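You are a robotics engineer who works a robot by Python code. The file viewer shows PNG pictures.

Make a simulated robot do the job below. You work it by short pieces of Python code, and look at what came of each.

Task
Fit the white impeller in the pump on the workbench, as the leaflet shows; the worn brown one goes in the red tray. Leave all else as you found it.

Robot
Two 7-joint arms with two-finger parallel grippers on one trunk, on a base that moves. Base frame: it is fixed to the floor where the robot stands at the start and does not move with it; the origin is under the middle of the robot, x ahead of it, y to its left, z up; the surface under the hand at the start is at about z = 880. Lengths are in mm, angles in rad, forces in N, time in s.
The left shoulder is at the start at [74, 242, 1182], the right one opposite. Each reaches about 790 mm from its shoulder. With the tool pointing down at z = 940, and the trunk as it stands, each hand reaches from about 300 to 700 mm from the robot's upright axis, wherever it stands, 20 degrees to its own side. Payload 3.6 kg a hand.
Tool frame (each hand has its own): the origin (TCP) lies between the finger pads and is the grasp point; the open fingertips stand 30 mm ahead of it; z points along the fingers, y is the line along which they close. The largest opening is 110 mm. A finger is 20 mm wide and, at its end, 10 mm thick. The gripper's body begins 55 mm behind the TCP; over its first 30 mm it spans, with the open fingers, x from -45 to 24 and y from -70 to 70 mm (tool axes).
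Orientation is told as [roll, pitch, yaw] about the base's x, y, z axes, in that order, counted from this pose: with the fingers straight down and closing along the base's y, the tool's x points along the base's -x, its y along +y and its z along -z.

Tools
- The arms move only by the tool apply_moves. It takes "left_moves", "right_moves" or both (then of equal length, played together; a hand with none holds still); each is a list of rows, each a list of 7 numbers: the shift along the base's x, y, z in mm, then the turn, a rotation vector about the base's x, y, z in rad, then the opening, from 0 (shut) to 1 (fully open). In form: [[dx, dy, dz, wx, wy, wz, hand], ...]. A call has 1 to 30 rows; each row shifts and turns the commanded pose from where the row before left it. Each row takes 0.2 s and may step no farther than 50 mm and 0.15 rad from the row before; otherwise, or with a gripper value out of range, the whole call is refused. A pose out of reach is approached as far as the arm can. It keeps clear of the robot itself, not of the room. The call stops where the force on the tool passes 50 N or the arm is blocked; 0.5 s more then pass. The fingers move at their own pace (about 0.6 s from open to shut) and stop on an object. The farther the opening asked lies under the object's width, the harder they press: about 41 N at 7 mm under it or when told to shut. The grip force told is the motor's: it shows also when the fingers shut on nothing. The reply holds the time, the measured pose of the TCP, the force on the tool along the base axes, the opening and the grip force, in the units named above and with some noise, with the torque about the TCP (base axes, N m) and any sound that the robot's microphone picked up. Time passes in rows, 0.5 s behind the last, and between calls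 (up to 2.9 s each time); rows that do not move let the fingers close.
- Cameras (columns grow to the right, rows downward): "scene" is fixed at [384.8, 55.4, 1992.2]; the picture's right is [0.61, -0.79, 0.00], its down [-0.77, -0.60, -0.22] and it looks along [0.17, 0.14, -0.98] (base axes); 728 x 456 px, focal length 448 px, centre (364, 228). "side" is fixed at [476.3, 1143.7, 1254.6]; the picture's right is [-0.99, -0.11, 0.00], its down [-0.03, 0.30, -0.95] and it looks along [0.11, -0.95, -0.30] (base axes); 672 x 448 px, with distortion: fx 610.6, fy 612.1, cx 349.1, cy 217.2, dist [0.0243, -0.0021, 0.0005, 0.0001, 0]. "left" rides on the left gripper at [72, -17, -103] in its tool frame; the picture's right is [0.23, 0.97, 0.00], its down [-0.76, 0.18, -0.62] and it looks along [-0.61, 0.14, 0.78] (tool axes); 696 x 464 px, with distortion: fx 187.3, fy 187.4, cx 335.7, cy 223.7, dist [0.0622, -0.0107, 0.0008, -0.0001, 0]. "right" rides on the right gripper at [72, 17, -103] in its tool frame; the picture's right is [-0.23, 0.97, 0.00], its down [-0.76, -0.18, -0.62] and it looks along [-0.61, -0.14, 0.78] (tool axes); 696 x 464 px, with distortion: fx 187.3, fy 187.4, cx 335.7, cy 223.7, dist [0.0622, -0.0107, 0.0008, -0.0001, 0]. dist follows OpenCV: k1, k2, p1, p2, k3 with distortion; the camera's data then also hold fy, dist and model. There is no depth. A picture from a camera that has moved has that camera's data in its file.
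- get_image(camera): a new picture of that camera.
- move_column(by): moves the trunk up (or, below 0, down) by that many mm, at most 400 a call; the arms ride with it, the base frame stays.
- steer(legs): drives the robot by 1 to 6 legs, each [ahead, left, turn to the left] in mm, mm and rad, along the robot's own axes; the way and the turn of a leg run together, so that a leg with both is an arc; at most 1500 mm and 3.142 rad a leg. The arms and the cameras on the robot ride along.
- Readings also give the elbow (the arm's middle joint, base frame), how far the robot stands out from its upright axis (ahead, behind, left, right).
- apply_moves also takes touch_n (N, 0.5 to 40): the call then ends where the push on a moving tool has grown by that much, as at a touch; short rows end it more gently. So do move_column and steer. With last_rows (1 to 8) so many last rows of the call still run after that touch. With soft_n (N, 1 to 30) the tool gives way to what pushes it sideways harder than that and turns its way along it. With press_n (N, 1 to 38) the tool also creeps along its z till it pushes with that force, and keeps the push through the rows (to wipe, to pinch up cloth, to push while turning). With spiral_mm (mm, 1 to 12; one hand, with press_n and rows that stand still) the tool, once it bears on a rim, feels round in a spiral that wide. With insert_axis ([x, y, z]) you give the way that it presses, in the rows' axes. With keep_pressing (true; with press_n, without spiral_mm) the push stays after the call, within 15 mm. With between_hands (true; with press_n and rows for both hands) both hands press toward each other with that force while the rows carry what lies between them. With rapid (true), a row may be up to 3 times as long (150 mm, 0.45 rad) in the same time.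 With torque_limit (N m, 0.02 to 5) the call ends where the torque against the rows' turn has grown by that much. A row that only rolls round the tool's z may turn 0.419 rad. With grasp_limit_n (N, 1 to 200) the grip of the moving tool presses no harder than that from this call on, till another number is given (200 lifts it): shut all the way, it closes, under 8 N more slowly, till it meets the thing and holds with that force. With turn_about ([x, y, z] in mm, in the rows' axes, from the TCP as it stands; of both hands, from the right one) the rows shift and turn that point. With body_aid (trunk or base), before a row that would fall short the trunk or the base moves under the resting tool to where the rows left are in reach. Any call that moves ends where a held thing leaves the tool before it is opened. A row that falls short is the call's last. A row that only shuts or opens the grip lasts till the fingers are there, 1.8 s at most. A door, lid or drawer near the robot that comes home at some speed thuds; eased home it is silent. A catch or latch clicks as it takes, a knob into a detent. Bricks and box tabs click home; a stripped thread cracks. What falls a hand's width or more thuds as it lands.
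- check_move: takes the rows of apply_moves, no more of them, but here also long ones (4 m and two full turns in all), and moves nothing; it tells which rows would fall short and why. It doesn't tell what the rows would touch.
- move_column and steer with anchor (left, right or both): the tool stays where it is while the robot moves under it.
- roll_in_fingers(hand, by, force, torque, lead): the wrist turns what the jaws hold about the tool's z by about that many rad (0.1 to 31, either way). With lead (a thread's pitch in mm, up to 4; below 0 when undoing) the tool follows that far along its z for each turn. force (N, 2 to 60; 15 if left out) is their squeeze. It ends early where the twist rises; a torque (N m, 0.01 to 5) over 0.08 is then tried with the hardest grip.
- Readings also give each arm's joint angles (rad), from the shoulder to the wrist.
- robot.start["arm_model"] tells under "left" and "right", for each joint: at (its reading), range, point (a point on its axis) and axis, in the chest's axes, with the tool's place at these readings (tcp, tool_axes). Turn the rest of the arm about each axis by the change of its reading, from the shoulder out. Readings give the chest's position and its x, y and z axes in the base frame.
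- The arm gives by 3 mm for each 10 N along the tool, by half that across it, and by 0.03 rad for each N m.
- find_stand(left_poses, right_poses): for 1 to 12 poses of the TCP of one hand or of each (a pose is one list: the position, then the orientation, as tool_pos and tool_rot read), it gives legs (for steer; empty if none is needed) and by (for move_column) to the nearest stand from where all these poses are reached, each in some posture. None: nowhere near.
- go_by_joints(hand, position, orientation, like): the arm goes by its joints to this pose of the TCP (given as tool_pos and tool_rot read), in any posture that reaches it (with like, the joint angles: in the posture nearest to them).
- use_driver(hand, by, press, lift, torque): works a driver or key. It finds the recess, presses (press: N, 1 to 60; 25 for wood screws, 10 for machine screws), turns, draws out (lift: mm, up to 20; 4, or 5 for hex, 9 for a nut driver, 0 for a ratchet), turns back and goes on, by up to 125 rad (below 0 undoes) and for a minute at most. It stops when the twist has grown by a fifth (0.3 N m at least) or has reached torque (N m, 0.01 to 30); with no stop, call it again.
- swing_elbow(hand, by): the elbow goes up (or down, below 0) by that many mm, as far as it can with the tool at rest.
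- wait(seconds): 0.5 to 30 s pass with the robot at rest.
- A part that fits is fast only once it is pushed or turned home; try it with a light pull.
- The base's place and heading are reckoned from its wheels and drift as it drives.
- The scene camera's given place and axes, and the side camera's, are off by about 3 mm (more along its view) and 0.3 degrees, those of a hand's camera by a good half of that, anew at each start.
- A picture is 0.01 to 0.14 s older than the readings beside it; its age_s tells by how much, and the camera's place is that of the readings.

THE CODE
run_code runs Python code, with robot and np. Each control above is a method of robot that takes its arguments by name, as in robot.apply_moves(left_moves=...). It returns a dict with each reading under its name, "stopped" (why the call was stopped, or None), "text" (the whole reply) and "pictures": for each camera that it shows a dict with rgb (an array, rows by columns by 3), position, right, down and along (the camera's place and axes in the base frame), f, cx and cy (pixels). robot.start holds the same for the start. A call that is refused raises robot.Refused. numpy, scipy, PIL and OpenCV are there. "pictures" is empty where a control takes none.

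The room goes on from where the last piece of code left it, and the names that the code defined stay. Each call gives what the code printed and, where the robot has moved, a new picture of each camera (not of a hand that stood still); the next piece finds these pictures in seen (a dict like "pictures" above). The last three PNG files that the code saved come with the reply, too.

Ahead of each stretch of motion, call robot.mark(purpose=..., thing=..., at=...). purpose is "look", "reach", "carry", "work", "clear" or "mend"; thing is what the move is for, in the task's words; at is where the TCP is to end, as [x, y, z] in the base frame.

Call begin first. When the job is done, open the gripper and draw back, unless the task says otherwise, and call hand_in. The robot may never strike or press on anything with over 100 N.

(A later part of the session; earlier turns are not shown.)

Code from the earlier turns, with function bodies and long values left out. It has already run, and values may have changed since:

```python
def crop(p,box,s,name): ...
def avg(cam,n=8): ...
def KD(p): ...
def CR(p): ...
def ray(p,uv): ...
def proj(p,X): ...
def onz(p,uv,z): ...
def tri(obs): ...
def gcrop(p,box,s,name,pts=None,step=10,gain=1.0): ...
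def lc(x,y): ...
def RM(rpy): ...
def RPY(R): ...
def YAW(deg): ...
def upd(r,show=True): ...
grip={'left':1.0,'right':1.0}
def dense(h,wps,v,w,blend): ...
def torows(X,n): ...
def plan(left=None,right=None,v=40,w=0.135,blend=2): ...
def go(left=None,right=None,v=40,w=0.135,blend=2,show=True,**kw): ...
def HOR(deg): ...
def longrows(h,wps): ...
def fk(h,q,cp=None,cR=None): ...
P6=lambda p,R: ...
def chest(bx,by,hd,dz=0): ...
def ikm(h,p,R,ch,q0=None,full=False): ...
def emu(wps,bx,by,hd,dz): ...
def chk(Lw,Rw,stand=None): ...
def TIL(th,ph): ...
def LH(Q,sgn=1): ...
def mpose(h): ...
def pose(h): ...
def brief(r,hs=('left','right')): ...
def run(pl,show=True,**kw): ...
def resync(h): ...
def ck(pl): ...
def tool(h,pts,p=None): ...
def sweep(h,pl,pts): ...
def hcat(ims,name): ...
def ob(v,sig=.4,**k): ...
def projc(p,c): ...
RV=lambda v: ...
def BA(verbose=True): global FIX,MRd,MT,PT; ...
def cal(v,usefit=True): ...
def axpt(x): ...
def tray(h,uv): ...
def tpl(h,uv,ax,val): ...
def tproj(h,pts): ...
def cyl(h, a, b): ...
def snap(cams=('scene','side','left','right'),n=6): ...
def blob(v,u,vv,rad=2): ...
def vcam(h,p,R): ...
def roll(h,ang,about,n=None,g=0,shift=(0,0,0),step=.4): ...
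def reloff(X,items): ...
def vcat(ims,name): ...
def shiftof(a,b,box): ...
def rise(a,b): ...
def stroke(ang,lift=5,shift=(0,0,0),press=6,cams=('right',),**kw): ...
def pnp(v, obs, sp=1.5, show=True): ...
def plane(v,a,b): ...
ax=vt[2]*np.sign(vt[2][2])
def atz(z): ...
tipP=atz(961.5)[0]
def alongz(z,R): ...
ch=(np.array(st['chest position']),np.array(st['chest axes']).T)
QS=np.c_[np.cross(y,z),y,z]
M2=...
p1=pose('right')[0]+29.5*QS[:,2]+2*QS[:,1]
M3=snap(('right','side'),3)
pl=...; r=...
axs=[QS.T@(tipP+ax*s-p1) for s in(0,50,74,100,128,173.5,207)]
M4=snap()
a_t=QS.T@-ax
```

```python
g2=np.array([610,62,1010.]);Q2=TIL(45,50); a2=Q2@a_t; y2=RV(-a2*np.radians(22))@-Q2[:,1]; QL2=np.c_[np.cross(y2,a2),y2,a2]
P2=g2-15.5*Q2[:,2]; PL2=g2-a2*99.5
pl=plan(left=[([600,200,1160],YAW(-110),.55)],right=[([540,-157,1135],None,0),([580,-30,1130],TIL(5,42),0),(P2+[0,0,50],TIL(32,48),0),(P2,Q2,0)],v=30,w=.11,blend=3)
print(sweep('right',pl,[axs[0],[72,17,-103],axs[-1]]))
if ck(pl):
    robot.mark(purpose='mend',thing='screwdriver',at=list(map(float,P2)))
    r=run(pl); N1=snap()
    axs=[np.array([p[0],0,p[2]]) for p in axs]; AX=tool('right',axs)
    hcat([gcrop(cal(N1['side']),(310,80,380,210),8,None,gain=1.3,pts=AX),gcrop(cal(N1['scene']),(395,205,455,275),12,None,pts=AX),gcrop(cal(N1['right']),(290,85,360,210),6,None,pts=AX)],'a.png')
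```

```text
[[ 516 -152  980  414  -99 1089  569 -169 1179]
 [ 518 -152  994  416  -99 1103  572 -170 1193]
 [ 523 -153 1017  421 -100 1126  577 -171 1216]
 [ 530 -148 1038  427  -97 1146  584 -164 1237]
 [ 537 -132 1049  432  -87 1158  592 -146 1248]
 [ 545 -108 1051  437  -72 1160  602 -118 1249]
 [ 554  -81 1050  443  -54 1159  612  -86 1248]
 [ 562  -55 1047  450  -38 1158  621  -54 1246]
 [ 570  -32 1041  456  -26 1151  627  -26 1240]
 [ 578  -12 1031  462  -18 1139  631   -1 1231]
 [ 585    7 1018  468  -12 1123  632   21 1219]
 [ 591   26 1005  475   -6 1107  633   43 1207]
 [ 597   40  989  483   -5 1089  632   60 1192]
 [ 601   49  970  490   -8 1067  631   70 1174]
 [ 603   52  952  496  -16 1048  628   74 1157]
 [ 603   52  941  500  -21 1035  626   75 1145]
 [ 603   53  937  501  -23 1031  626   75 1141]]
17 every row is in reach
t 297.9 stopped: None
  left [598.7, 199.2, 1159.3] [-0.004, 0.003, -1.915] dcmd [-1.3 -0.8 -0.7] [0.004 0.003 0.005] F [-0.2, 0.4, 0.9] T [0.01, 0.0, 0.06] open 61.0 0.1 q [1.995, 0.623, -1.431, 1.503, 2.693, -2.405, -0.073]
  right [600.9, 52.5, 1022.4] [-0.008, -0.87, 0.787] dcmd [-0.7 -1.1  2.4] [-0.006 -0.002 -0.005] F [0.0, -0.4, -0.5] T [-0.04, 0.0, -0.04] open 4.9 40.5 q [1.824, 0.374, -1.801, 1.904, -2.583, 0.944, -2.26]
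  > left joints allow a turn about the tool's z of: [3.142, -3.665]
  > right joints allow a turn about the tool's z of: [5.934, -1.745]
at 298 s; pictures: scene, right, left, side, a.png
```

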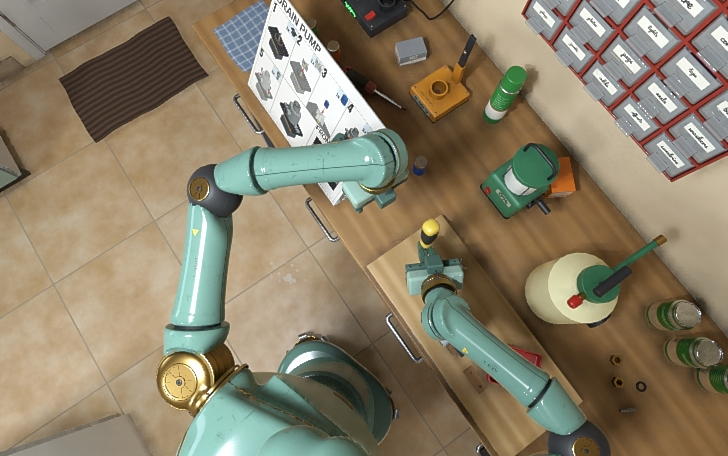

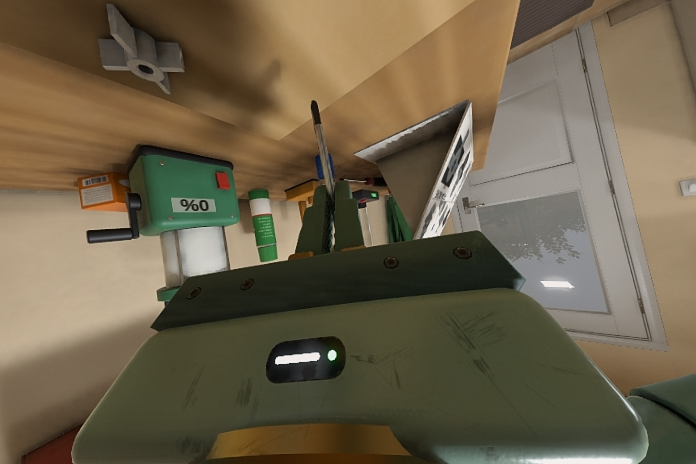

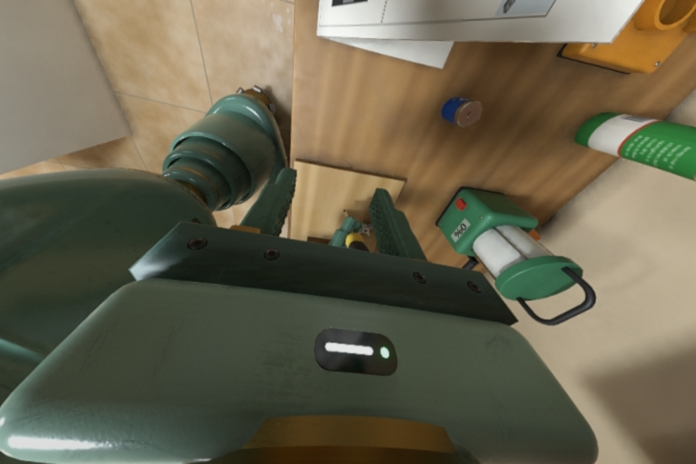

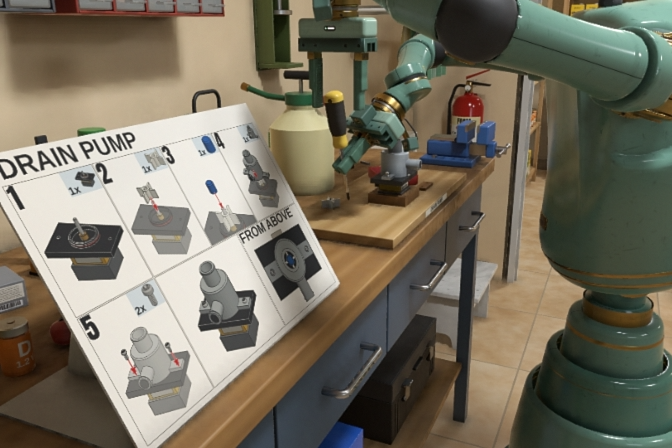

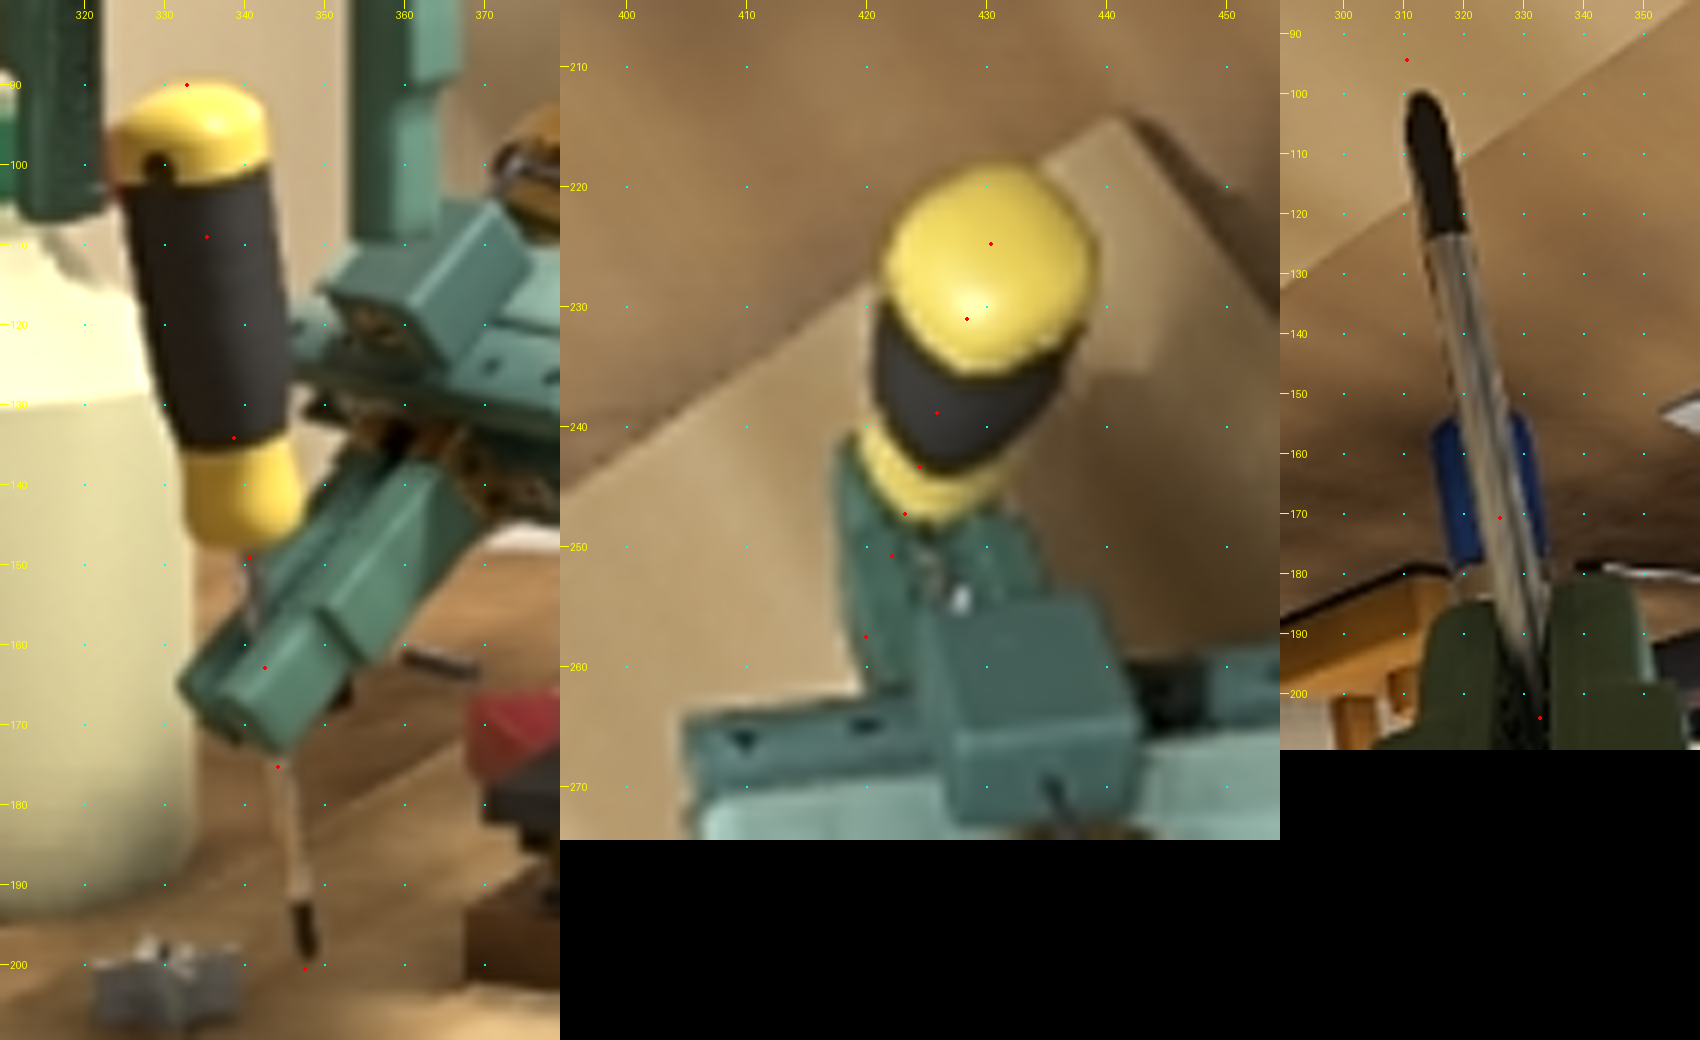

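```python
a2=(AX[0]-AX[-1]); a2/=np.linalg.norm(a2); PL2=AX[0]+[-.7,-.5,2]-a2*167
y2=RV(-a2*np.radians(22))@-Q2[:,1]; QL2=np.c_[np.cross(y2,a2),y2,a2]
pl=plan(left=[(PL2+55*QL2[:,0]-25*a2,QL2,.55),(PL2,QL2,.48)],v=22,blend=2)
if ck(pl):
    robot.mark(purpose='mend',thing='screwdriver',at=list(map(float,PL2)))
    r=run(pl); N2=snap()
    LA=tool('left',[[0,0,k] for k in(-40,0,30,66,100,140,167)])
    hcat([gcrop(cal(N2['side']),(310,70,380,210),7,None,pts=LA,gain=1.3),gcrop(cal(N2['left']),(285,120,390,270),7,None,pts=LA,gain=1.3),gcrop(cal(N2['right']),(290,85,360,210),6,None,pts=LA)],'a.png')
```

```text
10 every row is in reach
t 300.5 stopped: None
  left [619.1, 71.9, 1103.5] [-0.061, -0.144, -1.966] dcmd [-0.2  0.4 -0.4] [-0.001  0.004  0.002] F [-0.7, 0.2, 0.1] T [0.02, -0.01, 0.01] open 52.2 0.0 q [1.833, 0.297, -1.374, 1.25, 2.564, -2.248, -0.157]
  right [601.4, 52.4, 1022.4] [0.0, -0.87, 0.786] dcmd [-0.2 -1.2  2.4] [-0.002  0.002  0.001] F [0.2, 0.2, -1.1] T [-0.01, 0.02, 0.01] open 4.9 41.0 q [1.824, 0.375, -1.799, 1.902, -2.569, 0.935, -2.267]
  > left joints allow a turn about the tool's z of: [3.316, -3.665]
at 301 s; pictures: scene, left, side, a.png
```

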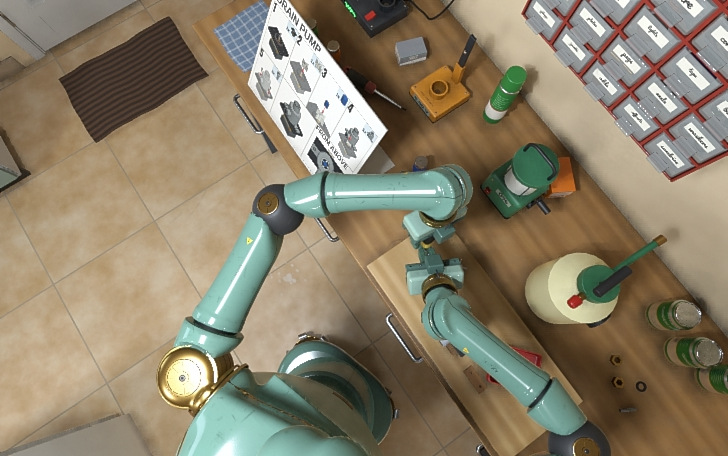

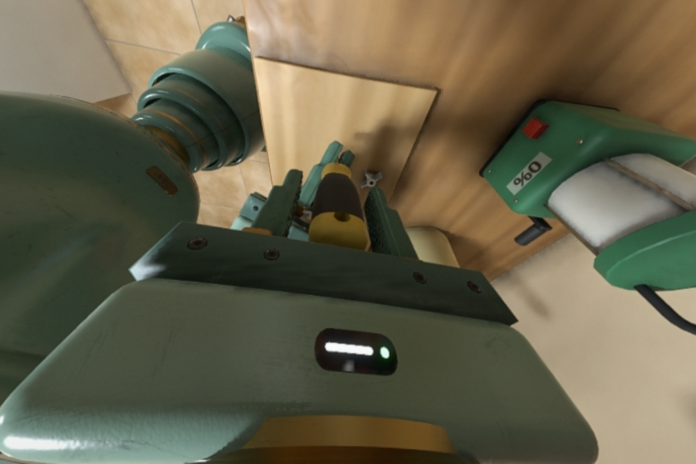

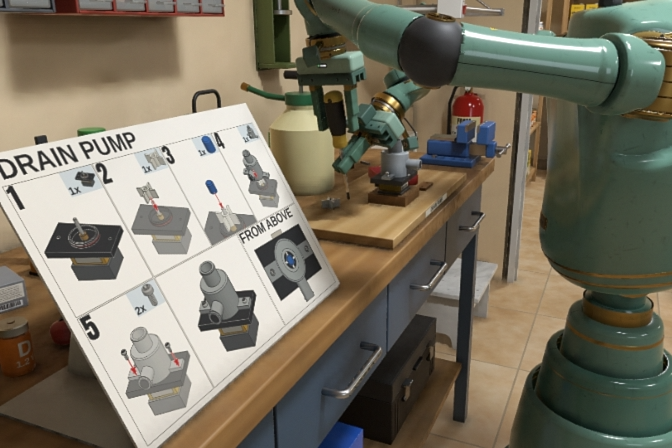

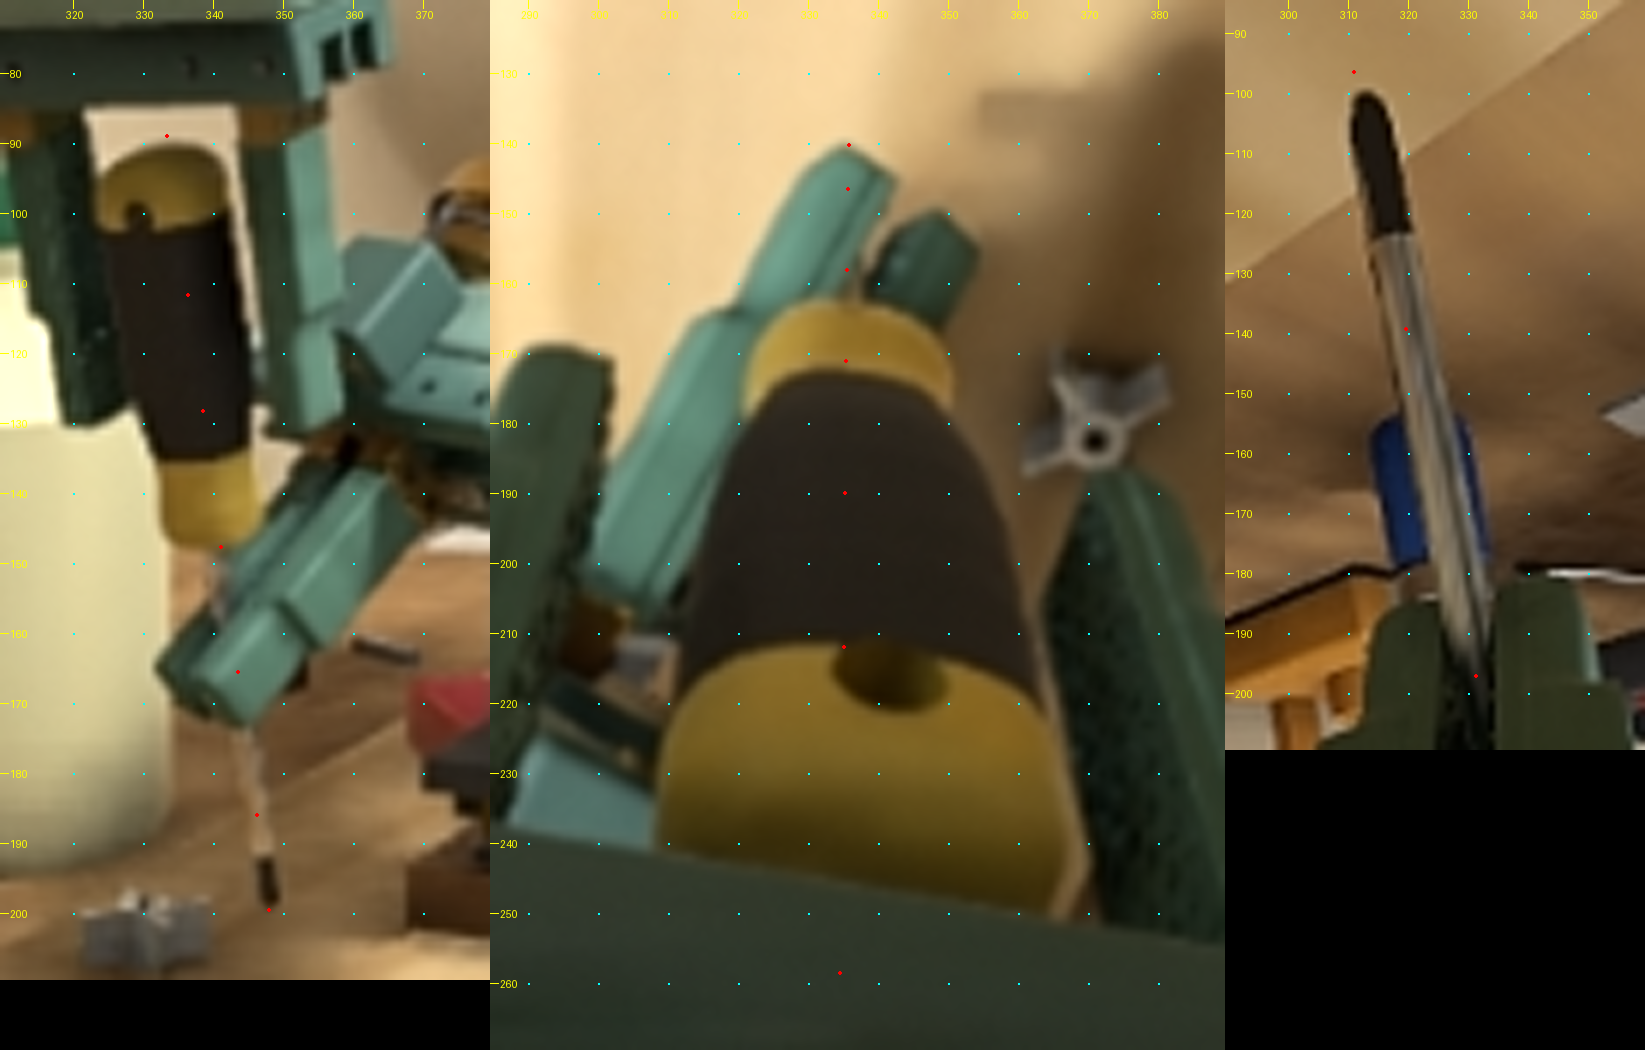

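```python
print(cyl('left',(307.8,235),(367,241)),cyl('left',(313.2,203),(360.8,208)),cyl('left',(320.8,174),(350.6,176)))
print('first grip',cyl('left',(310.8,225),(360.8,228)),cyl('left',(322,171),(349,172)))
Q3=RV(a2*np.radians(90))@QL2
print(chk([(PL2,RV(a2*np.radians(45))@QL2),(PL2,Q3)],None))
```

```text
(np.float64(1.2), np.float64(16.1)) (np.float64(1.0), np.float64(16.1)) (np.float64(0.2), np.float64(13.2))
first grip (np.float64(0.5), np.float64(14.7)) (np.float64(0.0), np.float64(12.4))
every row is in reach
at 301 s; pictures: scene, side
```

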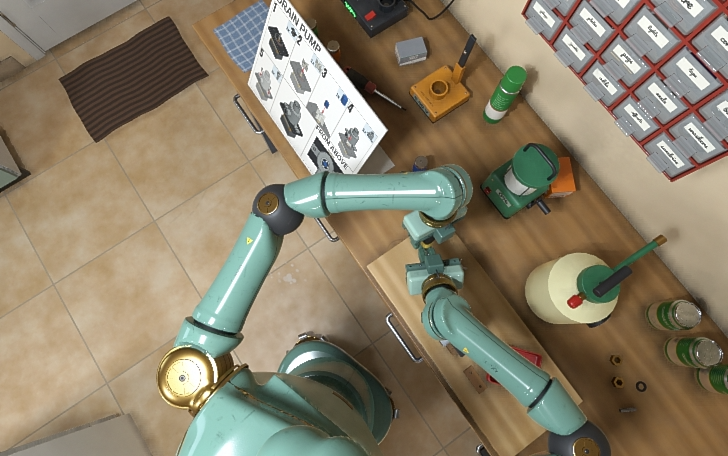

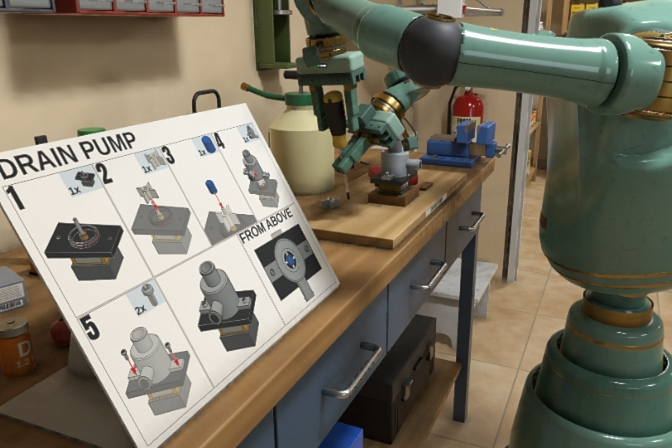

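```python
rows=roll('left',np.pi/2,[0,0,0],g=.40,shift=QL2[:,1]*1.0,step=.3)
rows[0][3:6]=list(map(float,np.array(rows[0][3:6])+QL2[:,0]*.008))
pl=plan(left=[(PL2+QL2[:,1]*.9,RV(QL2[:,0]*.008)@RV(a2*np.pi/2)@QL2,.40)],w=.14,blend=2)
for row in pl['left_moves']: row[6]=.40
if ck(pl):
    r=run(pl); N3=snap()
    LA=tool('left',[[0,0,k] for k in(-40,0,30,66,100,140,167)])
    hcat([gcrop(cal(N3['side']),(310,70,380,210),7,None,pts=LA,gain=1.3),gcrop(cal(N3['left']),(285,120,390,270),7,None,pts=LA,gain=1.5)],'a.png')
```

```text
14 every row is in reach
t 304.2 stopped: None
  left [620.6, 71.1, 1105.0] [0.144, -0.069, 2.742] dcmd [ 0.5 -0.   1.1] [-0.     0.005  0.007] F [-0.4, -0.7, 0.0] T [0.01, 0.02, 0.03] open 43.9 0.1 q [1.728, 0.255, -1.183, 1.23, 2.573, -2.475, -1.56]
  right [601.5, 52.3, 1022.4] [0.0, -0.87, 0.786] dcmd [-0.1 -1.3  2.4] [-0.002  0.002  0.001] F [0.1, 1.1, -0.9] T [-0.02, 0.02, 0.03] open 4.9 40.9 q [1.824, 0.375, -1.799, 1.902, -2.569, 0.935, -2.267]
  > left joints allow a turn about the tool's z of: [1.745, -5.236]
at 304 s; pictures: scene, left, side, a.png
```

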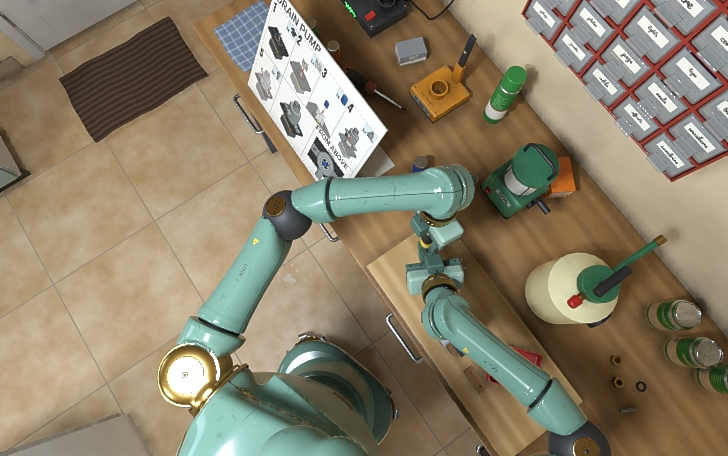

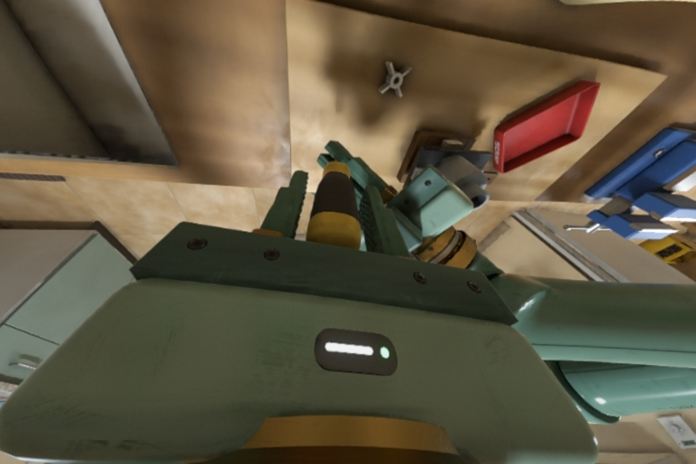

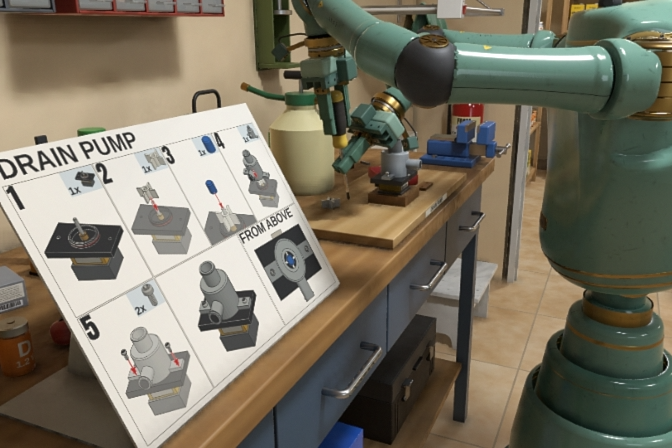

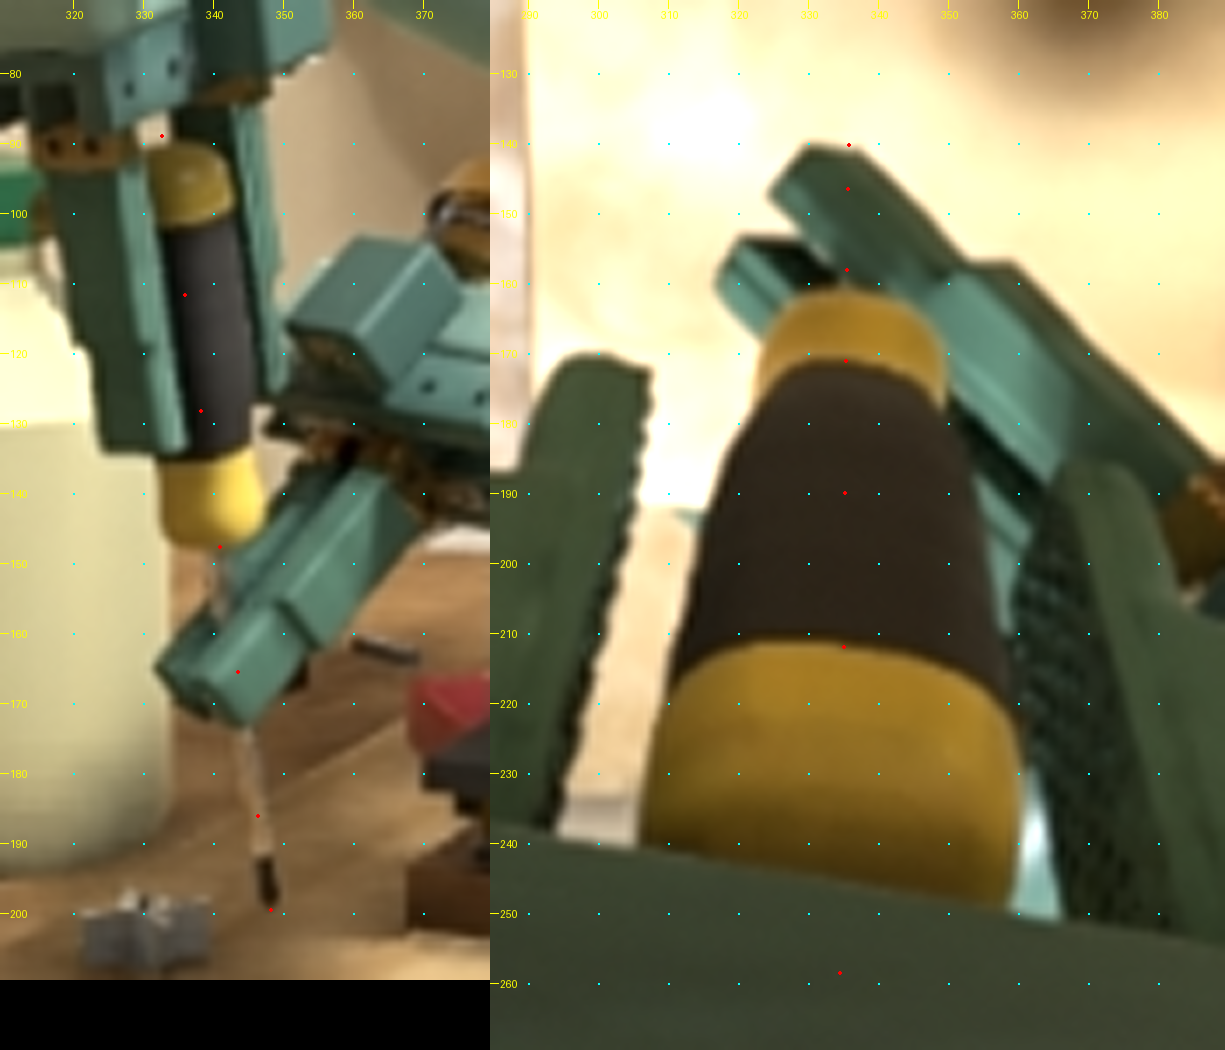

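```python
Rl=pose('left')[1]
d=-.8*Rl[:,1]-.9*Rl[:,0]; w=-0.018*Rl[:,0]
r=run({'left_moves':[[*map(float,d),*map(float,w),.34],[0]*6+[.3],[0]*7,[0]*7]})
if 25<r['left_opening']<34 and r['left_grip_force']>35:
    tgt=pose('right')[0]+np.array([-22,-22,8.])
    robot.mark(purpose='mend',thing='screwdriver',at=list(map(float,tgt)))
    grip['right']=.16
    pl=plan(right=[(tgt,None,.16)],v=16); pl['right_moves']=[[0]*6+[.16]]*2+pl['right_moves']
    r=run(pl); N4=snap()
    LA=tool('left',[[0,0,k] for k in(-40,0,30,66,100,140,167)])
    hcat([gcrop(cal(N4['side']),(310,70,380,210),7,None,pts=LA,gain=1.3),gcrop(cal(N4['left']),(290,120,390,270),7,None,pts=LA,gain=1.2),gcrop(cal(N4['right']),(290,60,360,210),6,None,pts=LA)],'a.png')
```

```text
t 305.2 stopped: None
  left [620.1, 72.7, 1104.3] [0.155, -0.069, 2.74] dcmd [0.5 0.5 0.5] [0.006 0.002 0.005] F [-0.7, 0.9, 0.2] T [0.06, 0.07, 0.04] open 29.1 41.0 q [1.719, 0.264, -1.175, 1.237, 2.573, -2.468, -1.566]
  right [601.6, 52.3, 1022.4] [0.0, -0.868, 0.786] dcmd [-0.  -1.3  2.4] [-0.003  0.003  0.001] F [0.4, 1.2, -0.8] T [0.03, 0.0, 0.0] open 4.9 41.2 q [1.824, 0.375, -1.799, 1.902, -2.569, 0.935, -2.269]
  > left_mean force: [-0.56, -0.26, 0.24]
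  > right_mean force: [0.2, -0.1, -0.77]
  > left joints allow a turn about the tool's z of: [1.745, -5.236]
t 307.0 stopped: None
  left [620.2, 72.7, 1104.1] [0.155, -0.069, 2.74] dcmd [0.6 0.5 0.3] [0.006 0.002 0.005] F [0.1, -0.8, 0.3] T [-0.01, 0.05, -0.03] open 29.1 40.9 q [1.719, 0.264, -1.175, 1.239, 2.571, -2.468, -1.566]
  right [581.1, 30.9, 1028.7] [0.0, -0.868, 0.786] dcmd [ 1.5 -0.7  0.7] [-0.003  0.003  0.001] F [1.2, 0.2, -0.6] T [-0.02, 0.0, 0.02] open 18.0 0.2 q [1.848, 0.454, -1.803, 2.028, -2.604, 0.977, -2.241]
  > right joints allow a turn about the tool's z of: [5.934, -1.745]
at 307 s; pictures: scene, right, left, side, a.png
```

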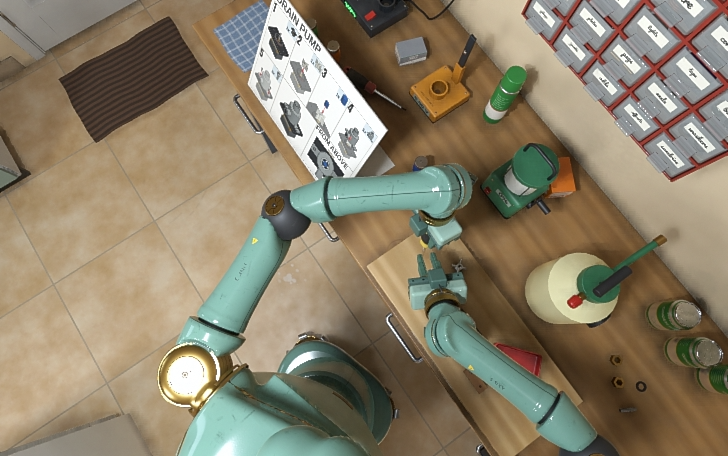

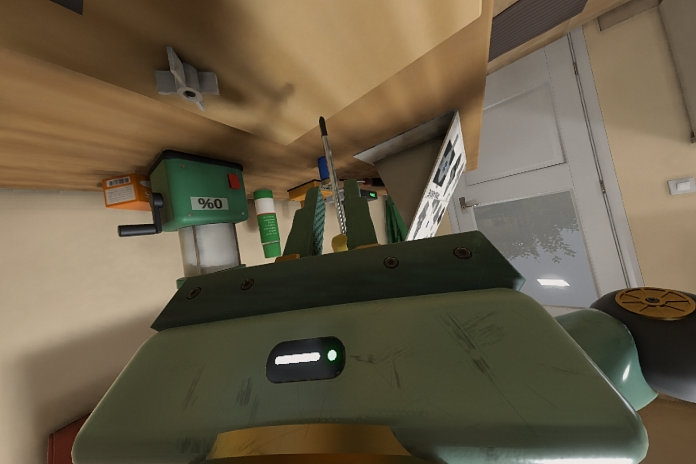

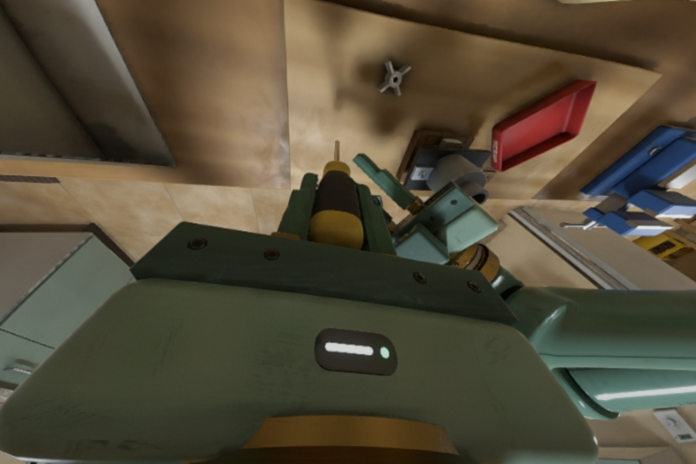

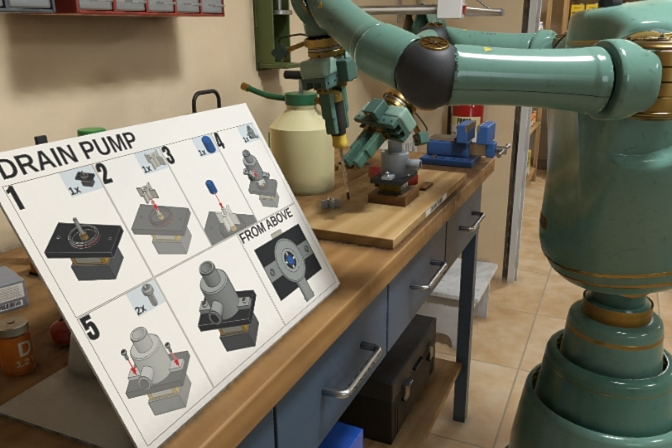

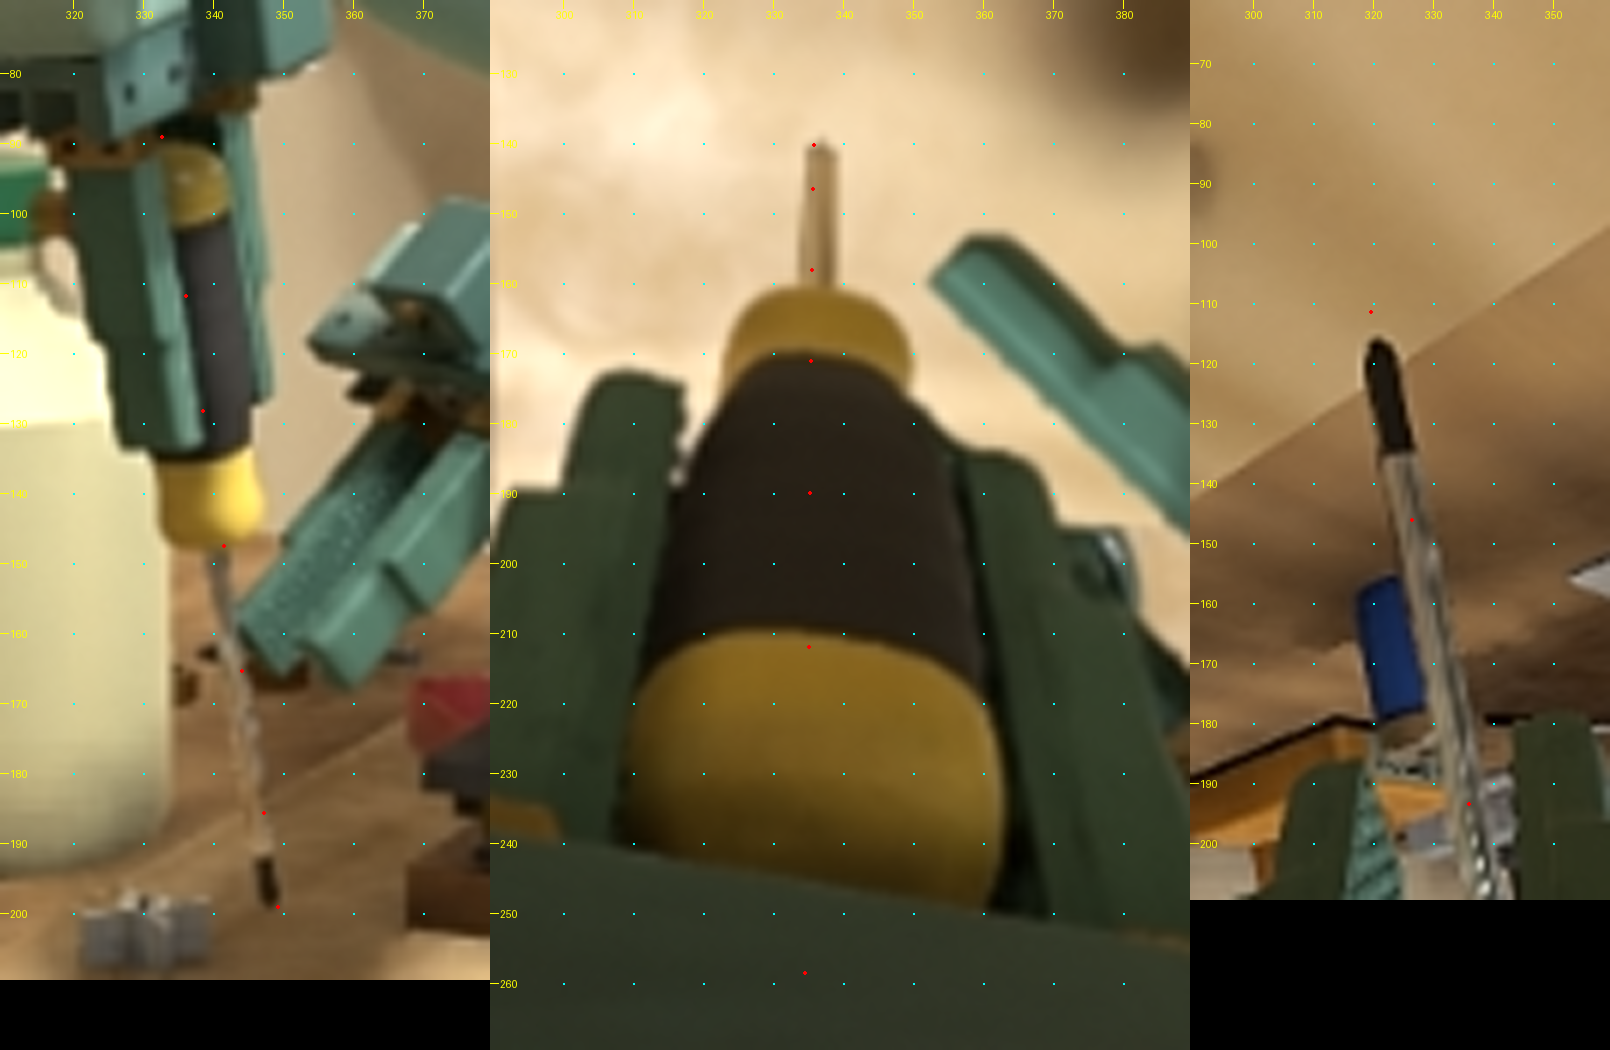

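```python
TIP=np.array([1.3,1.0,167.])
YP=np.degrees(np.arctan2(*(PT['scrL']-PT['scrR'])[[1,0]]))-180; print(YP)
sL=np.array([534.5,-65.2,0])
LP=([565,215,1140],YAW(-200))
pl=plan(left=[([600,150,1130],YAW(-200),0),(*LP,0)],right=[([572,0,1085],TIL(30,35),.16),([560,-45,1095],YAW(-45),.16),(sL+[1,3,1050],YAW(YP),.16),(sL+[1,3,1012],None,.16)],w=.145,blend=2)
# the left is out of the way early
n=len(pl['right_moves']); lr=plan(left=[([600,150,1130],YAW(-200),0),(*LP,0)],v=25)['left_moves']; pl['left_moves']=lr+[[0]*7]*(n-len(lr))
print(sweep('right',pl,[[0,0,30],[72,17,-103]]))
if ck(pl):
    robot.mark(purpose='reach',thing='left screw of the pump',at=[534.5,-65.2,989])
    r=run(pl); O1=snap()
    kp=[PT[k] for k in('scrL','scrR','pFL','pFR','pBL','pBR','eLF','eLB','eRF','eRB','holeL','holeR','nFLb')]
    gcrop(cal(O1['right']),(250,110,420,260),8,'a.png',pts=kp,gain=1.3)
```

```text
-107.39459643622556
[[ 595   44 1014  477  -45 1048]
 [ 593   32 1029  470  -46 1075]
 [ 589   17 1048  464  -45 1108]
 [ 586    6 1059  460  -40 1130]
 [ 584    0 1061  458  -31 1140]
 [ 582   -6 1061  458  -21 1148]
 [ 579  -12 1061  461  -13 1156]
 [ 577  -18 1061  465   -4 1164]
 [ 574  -23 1062  472    3 1172]
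 [ 571  -29 1062  480    9 1179]
 [ 568  -34 1063  491   14 1185]
 [ 565  -38 1064  502   17 1191]
 [ 561  -43 1064  514   18 1195]
 [ 558  -46 1061  524   20 1194]
 [ 555  -48 1056  531   21 1189]
 [ 552  -51 1050  538   22 1183]
 [ 549  -53 1044  545   21 1177]
 [ 545  -55 1038  553   18 1171]
 [ 542  -58 1032  560   14 1165]
 [ 539  -60 1026  567    9 1159]
 [ 536  -62 1013  572    4 1146]
 [ 536  -62  992  573    1 1125]
 [ 535  -62  982  573    1 1115]]
23 every row is in reach
t 312.1 stopped: None
  left [564.9, 215.1, 1141.0] [-0.003, 0.001, 2.796] dcmd [-0.1  0.1  1. ] [ 0.002 -0.002  0.003] F [-0.4, -0.2, -1.3] T [0.01, -0.03, 0.0] open 29.1 41.0 q [1.944, 0.749, -1.403, 1.714, 2.674, -2.368, -1.588]
  right [535.3, -62.4, 1013.1] [0.0, 0.005, -1.875] dcmd [-0.2 -0.2  1.1] [ 0.005 -0.001 -0.001] F [0.3, 0.2, -0.9] T [0.02, -0.02, 0.01] open 18.0 0.1 q [1.838, 0.41, -1.651, 1.787, -2.047, 1.826, -0.471]
  > left joints allow a turn about the tool's z of: [1.745, -5.411]
  > right joints allow a turn about the tool's z of: [3.84, -2.618]
at 312 s; pictures: scene, right, left, side, a.png
```

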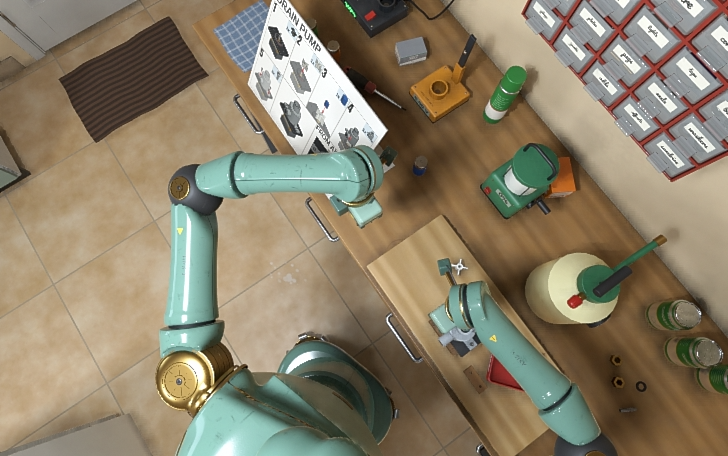

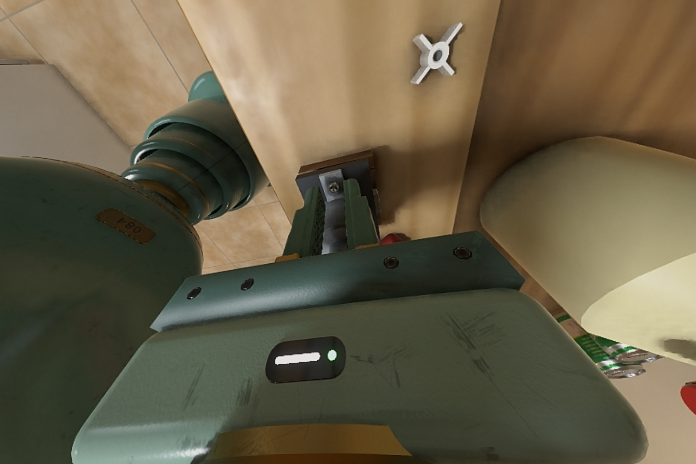

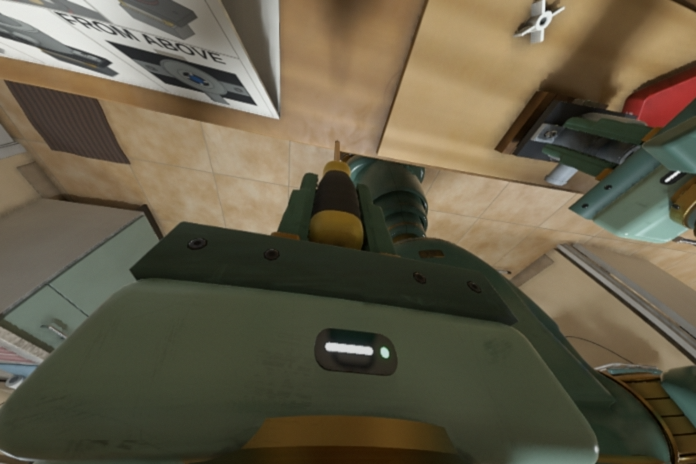

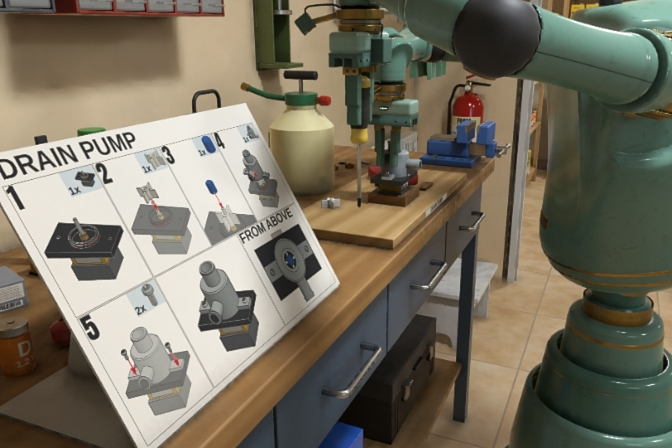

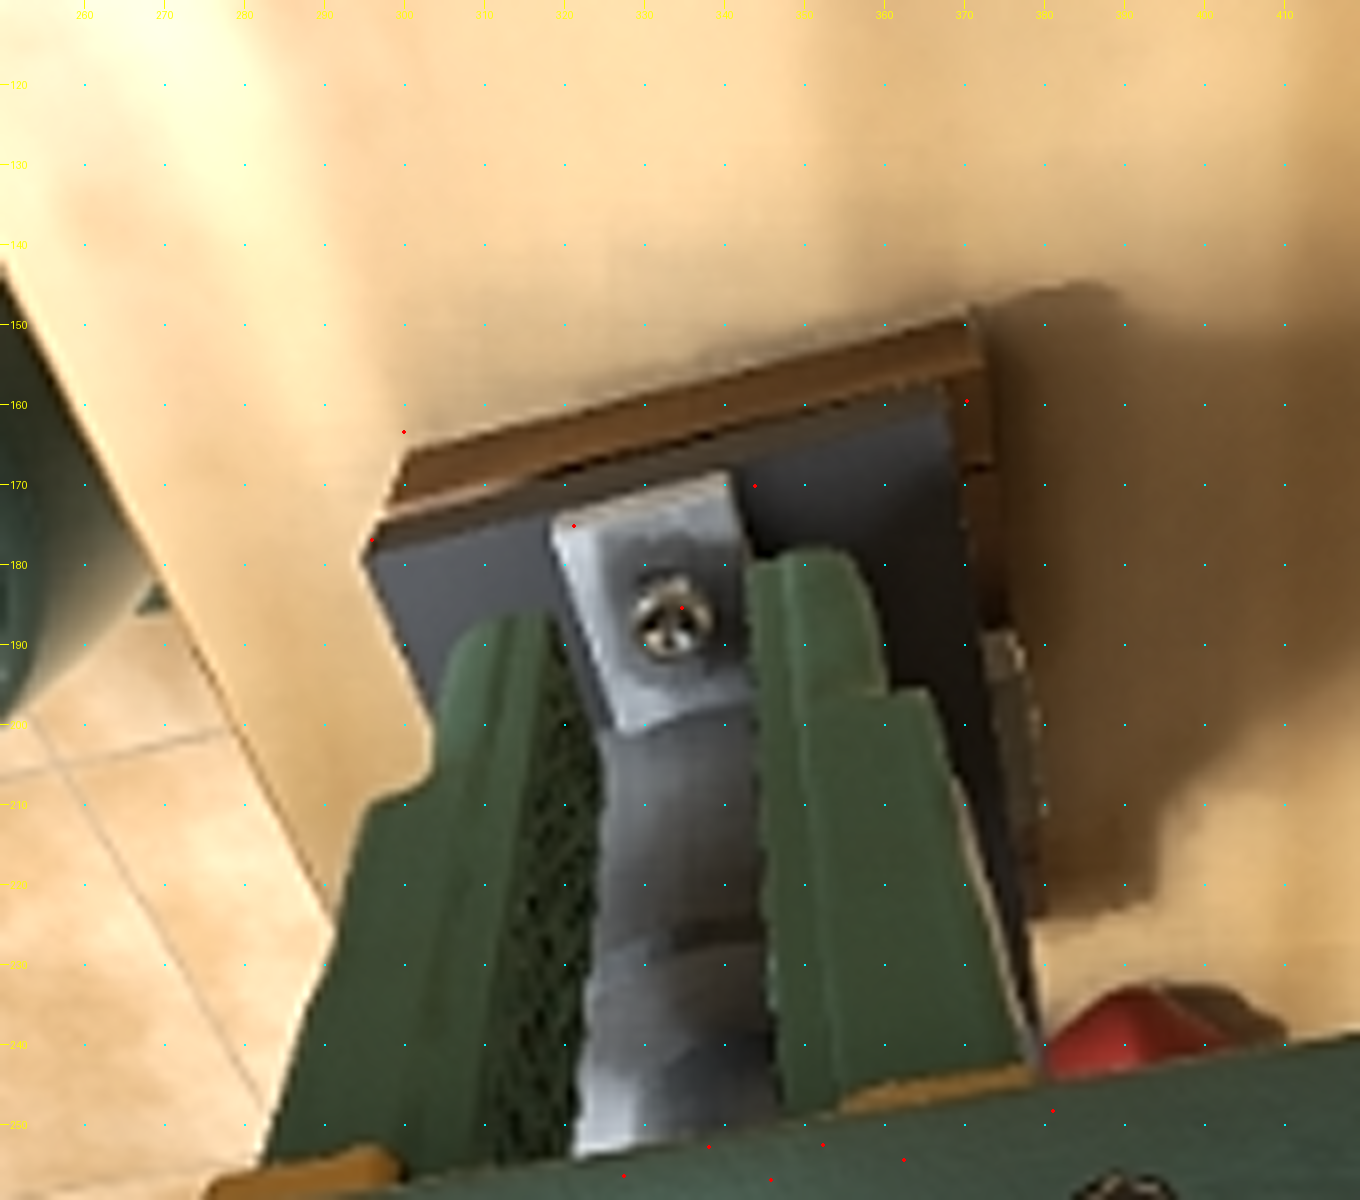

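```python
print(tpl('right',(333.4,187.3),2,48.7), tpl('right',(318.8,186),2,30),tpl('right',(342.7,180),2,30))
gcrop(cal(O1['right']),(400,10,480,95),12,'a.png',pts=[PT['imp']],step=5)
gcrop(cal(O1['left']),(480,0,660,200),6,'b.png',pts=kp+[PT['imp']],gain=1.6)
gcrop(cal(O1['left']),(370,140,400,170),16,'c.png',pts=[PT['corner']],gain=1.3,step=5)
```

```text
[-3.7 -0.8 48.7] [ 9.4 -8.9 30. ] [10.   9.9 30. ]
at 312 s; pictures: a.png, b.png, c.png
```

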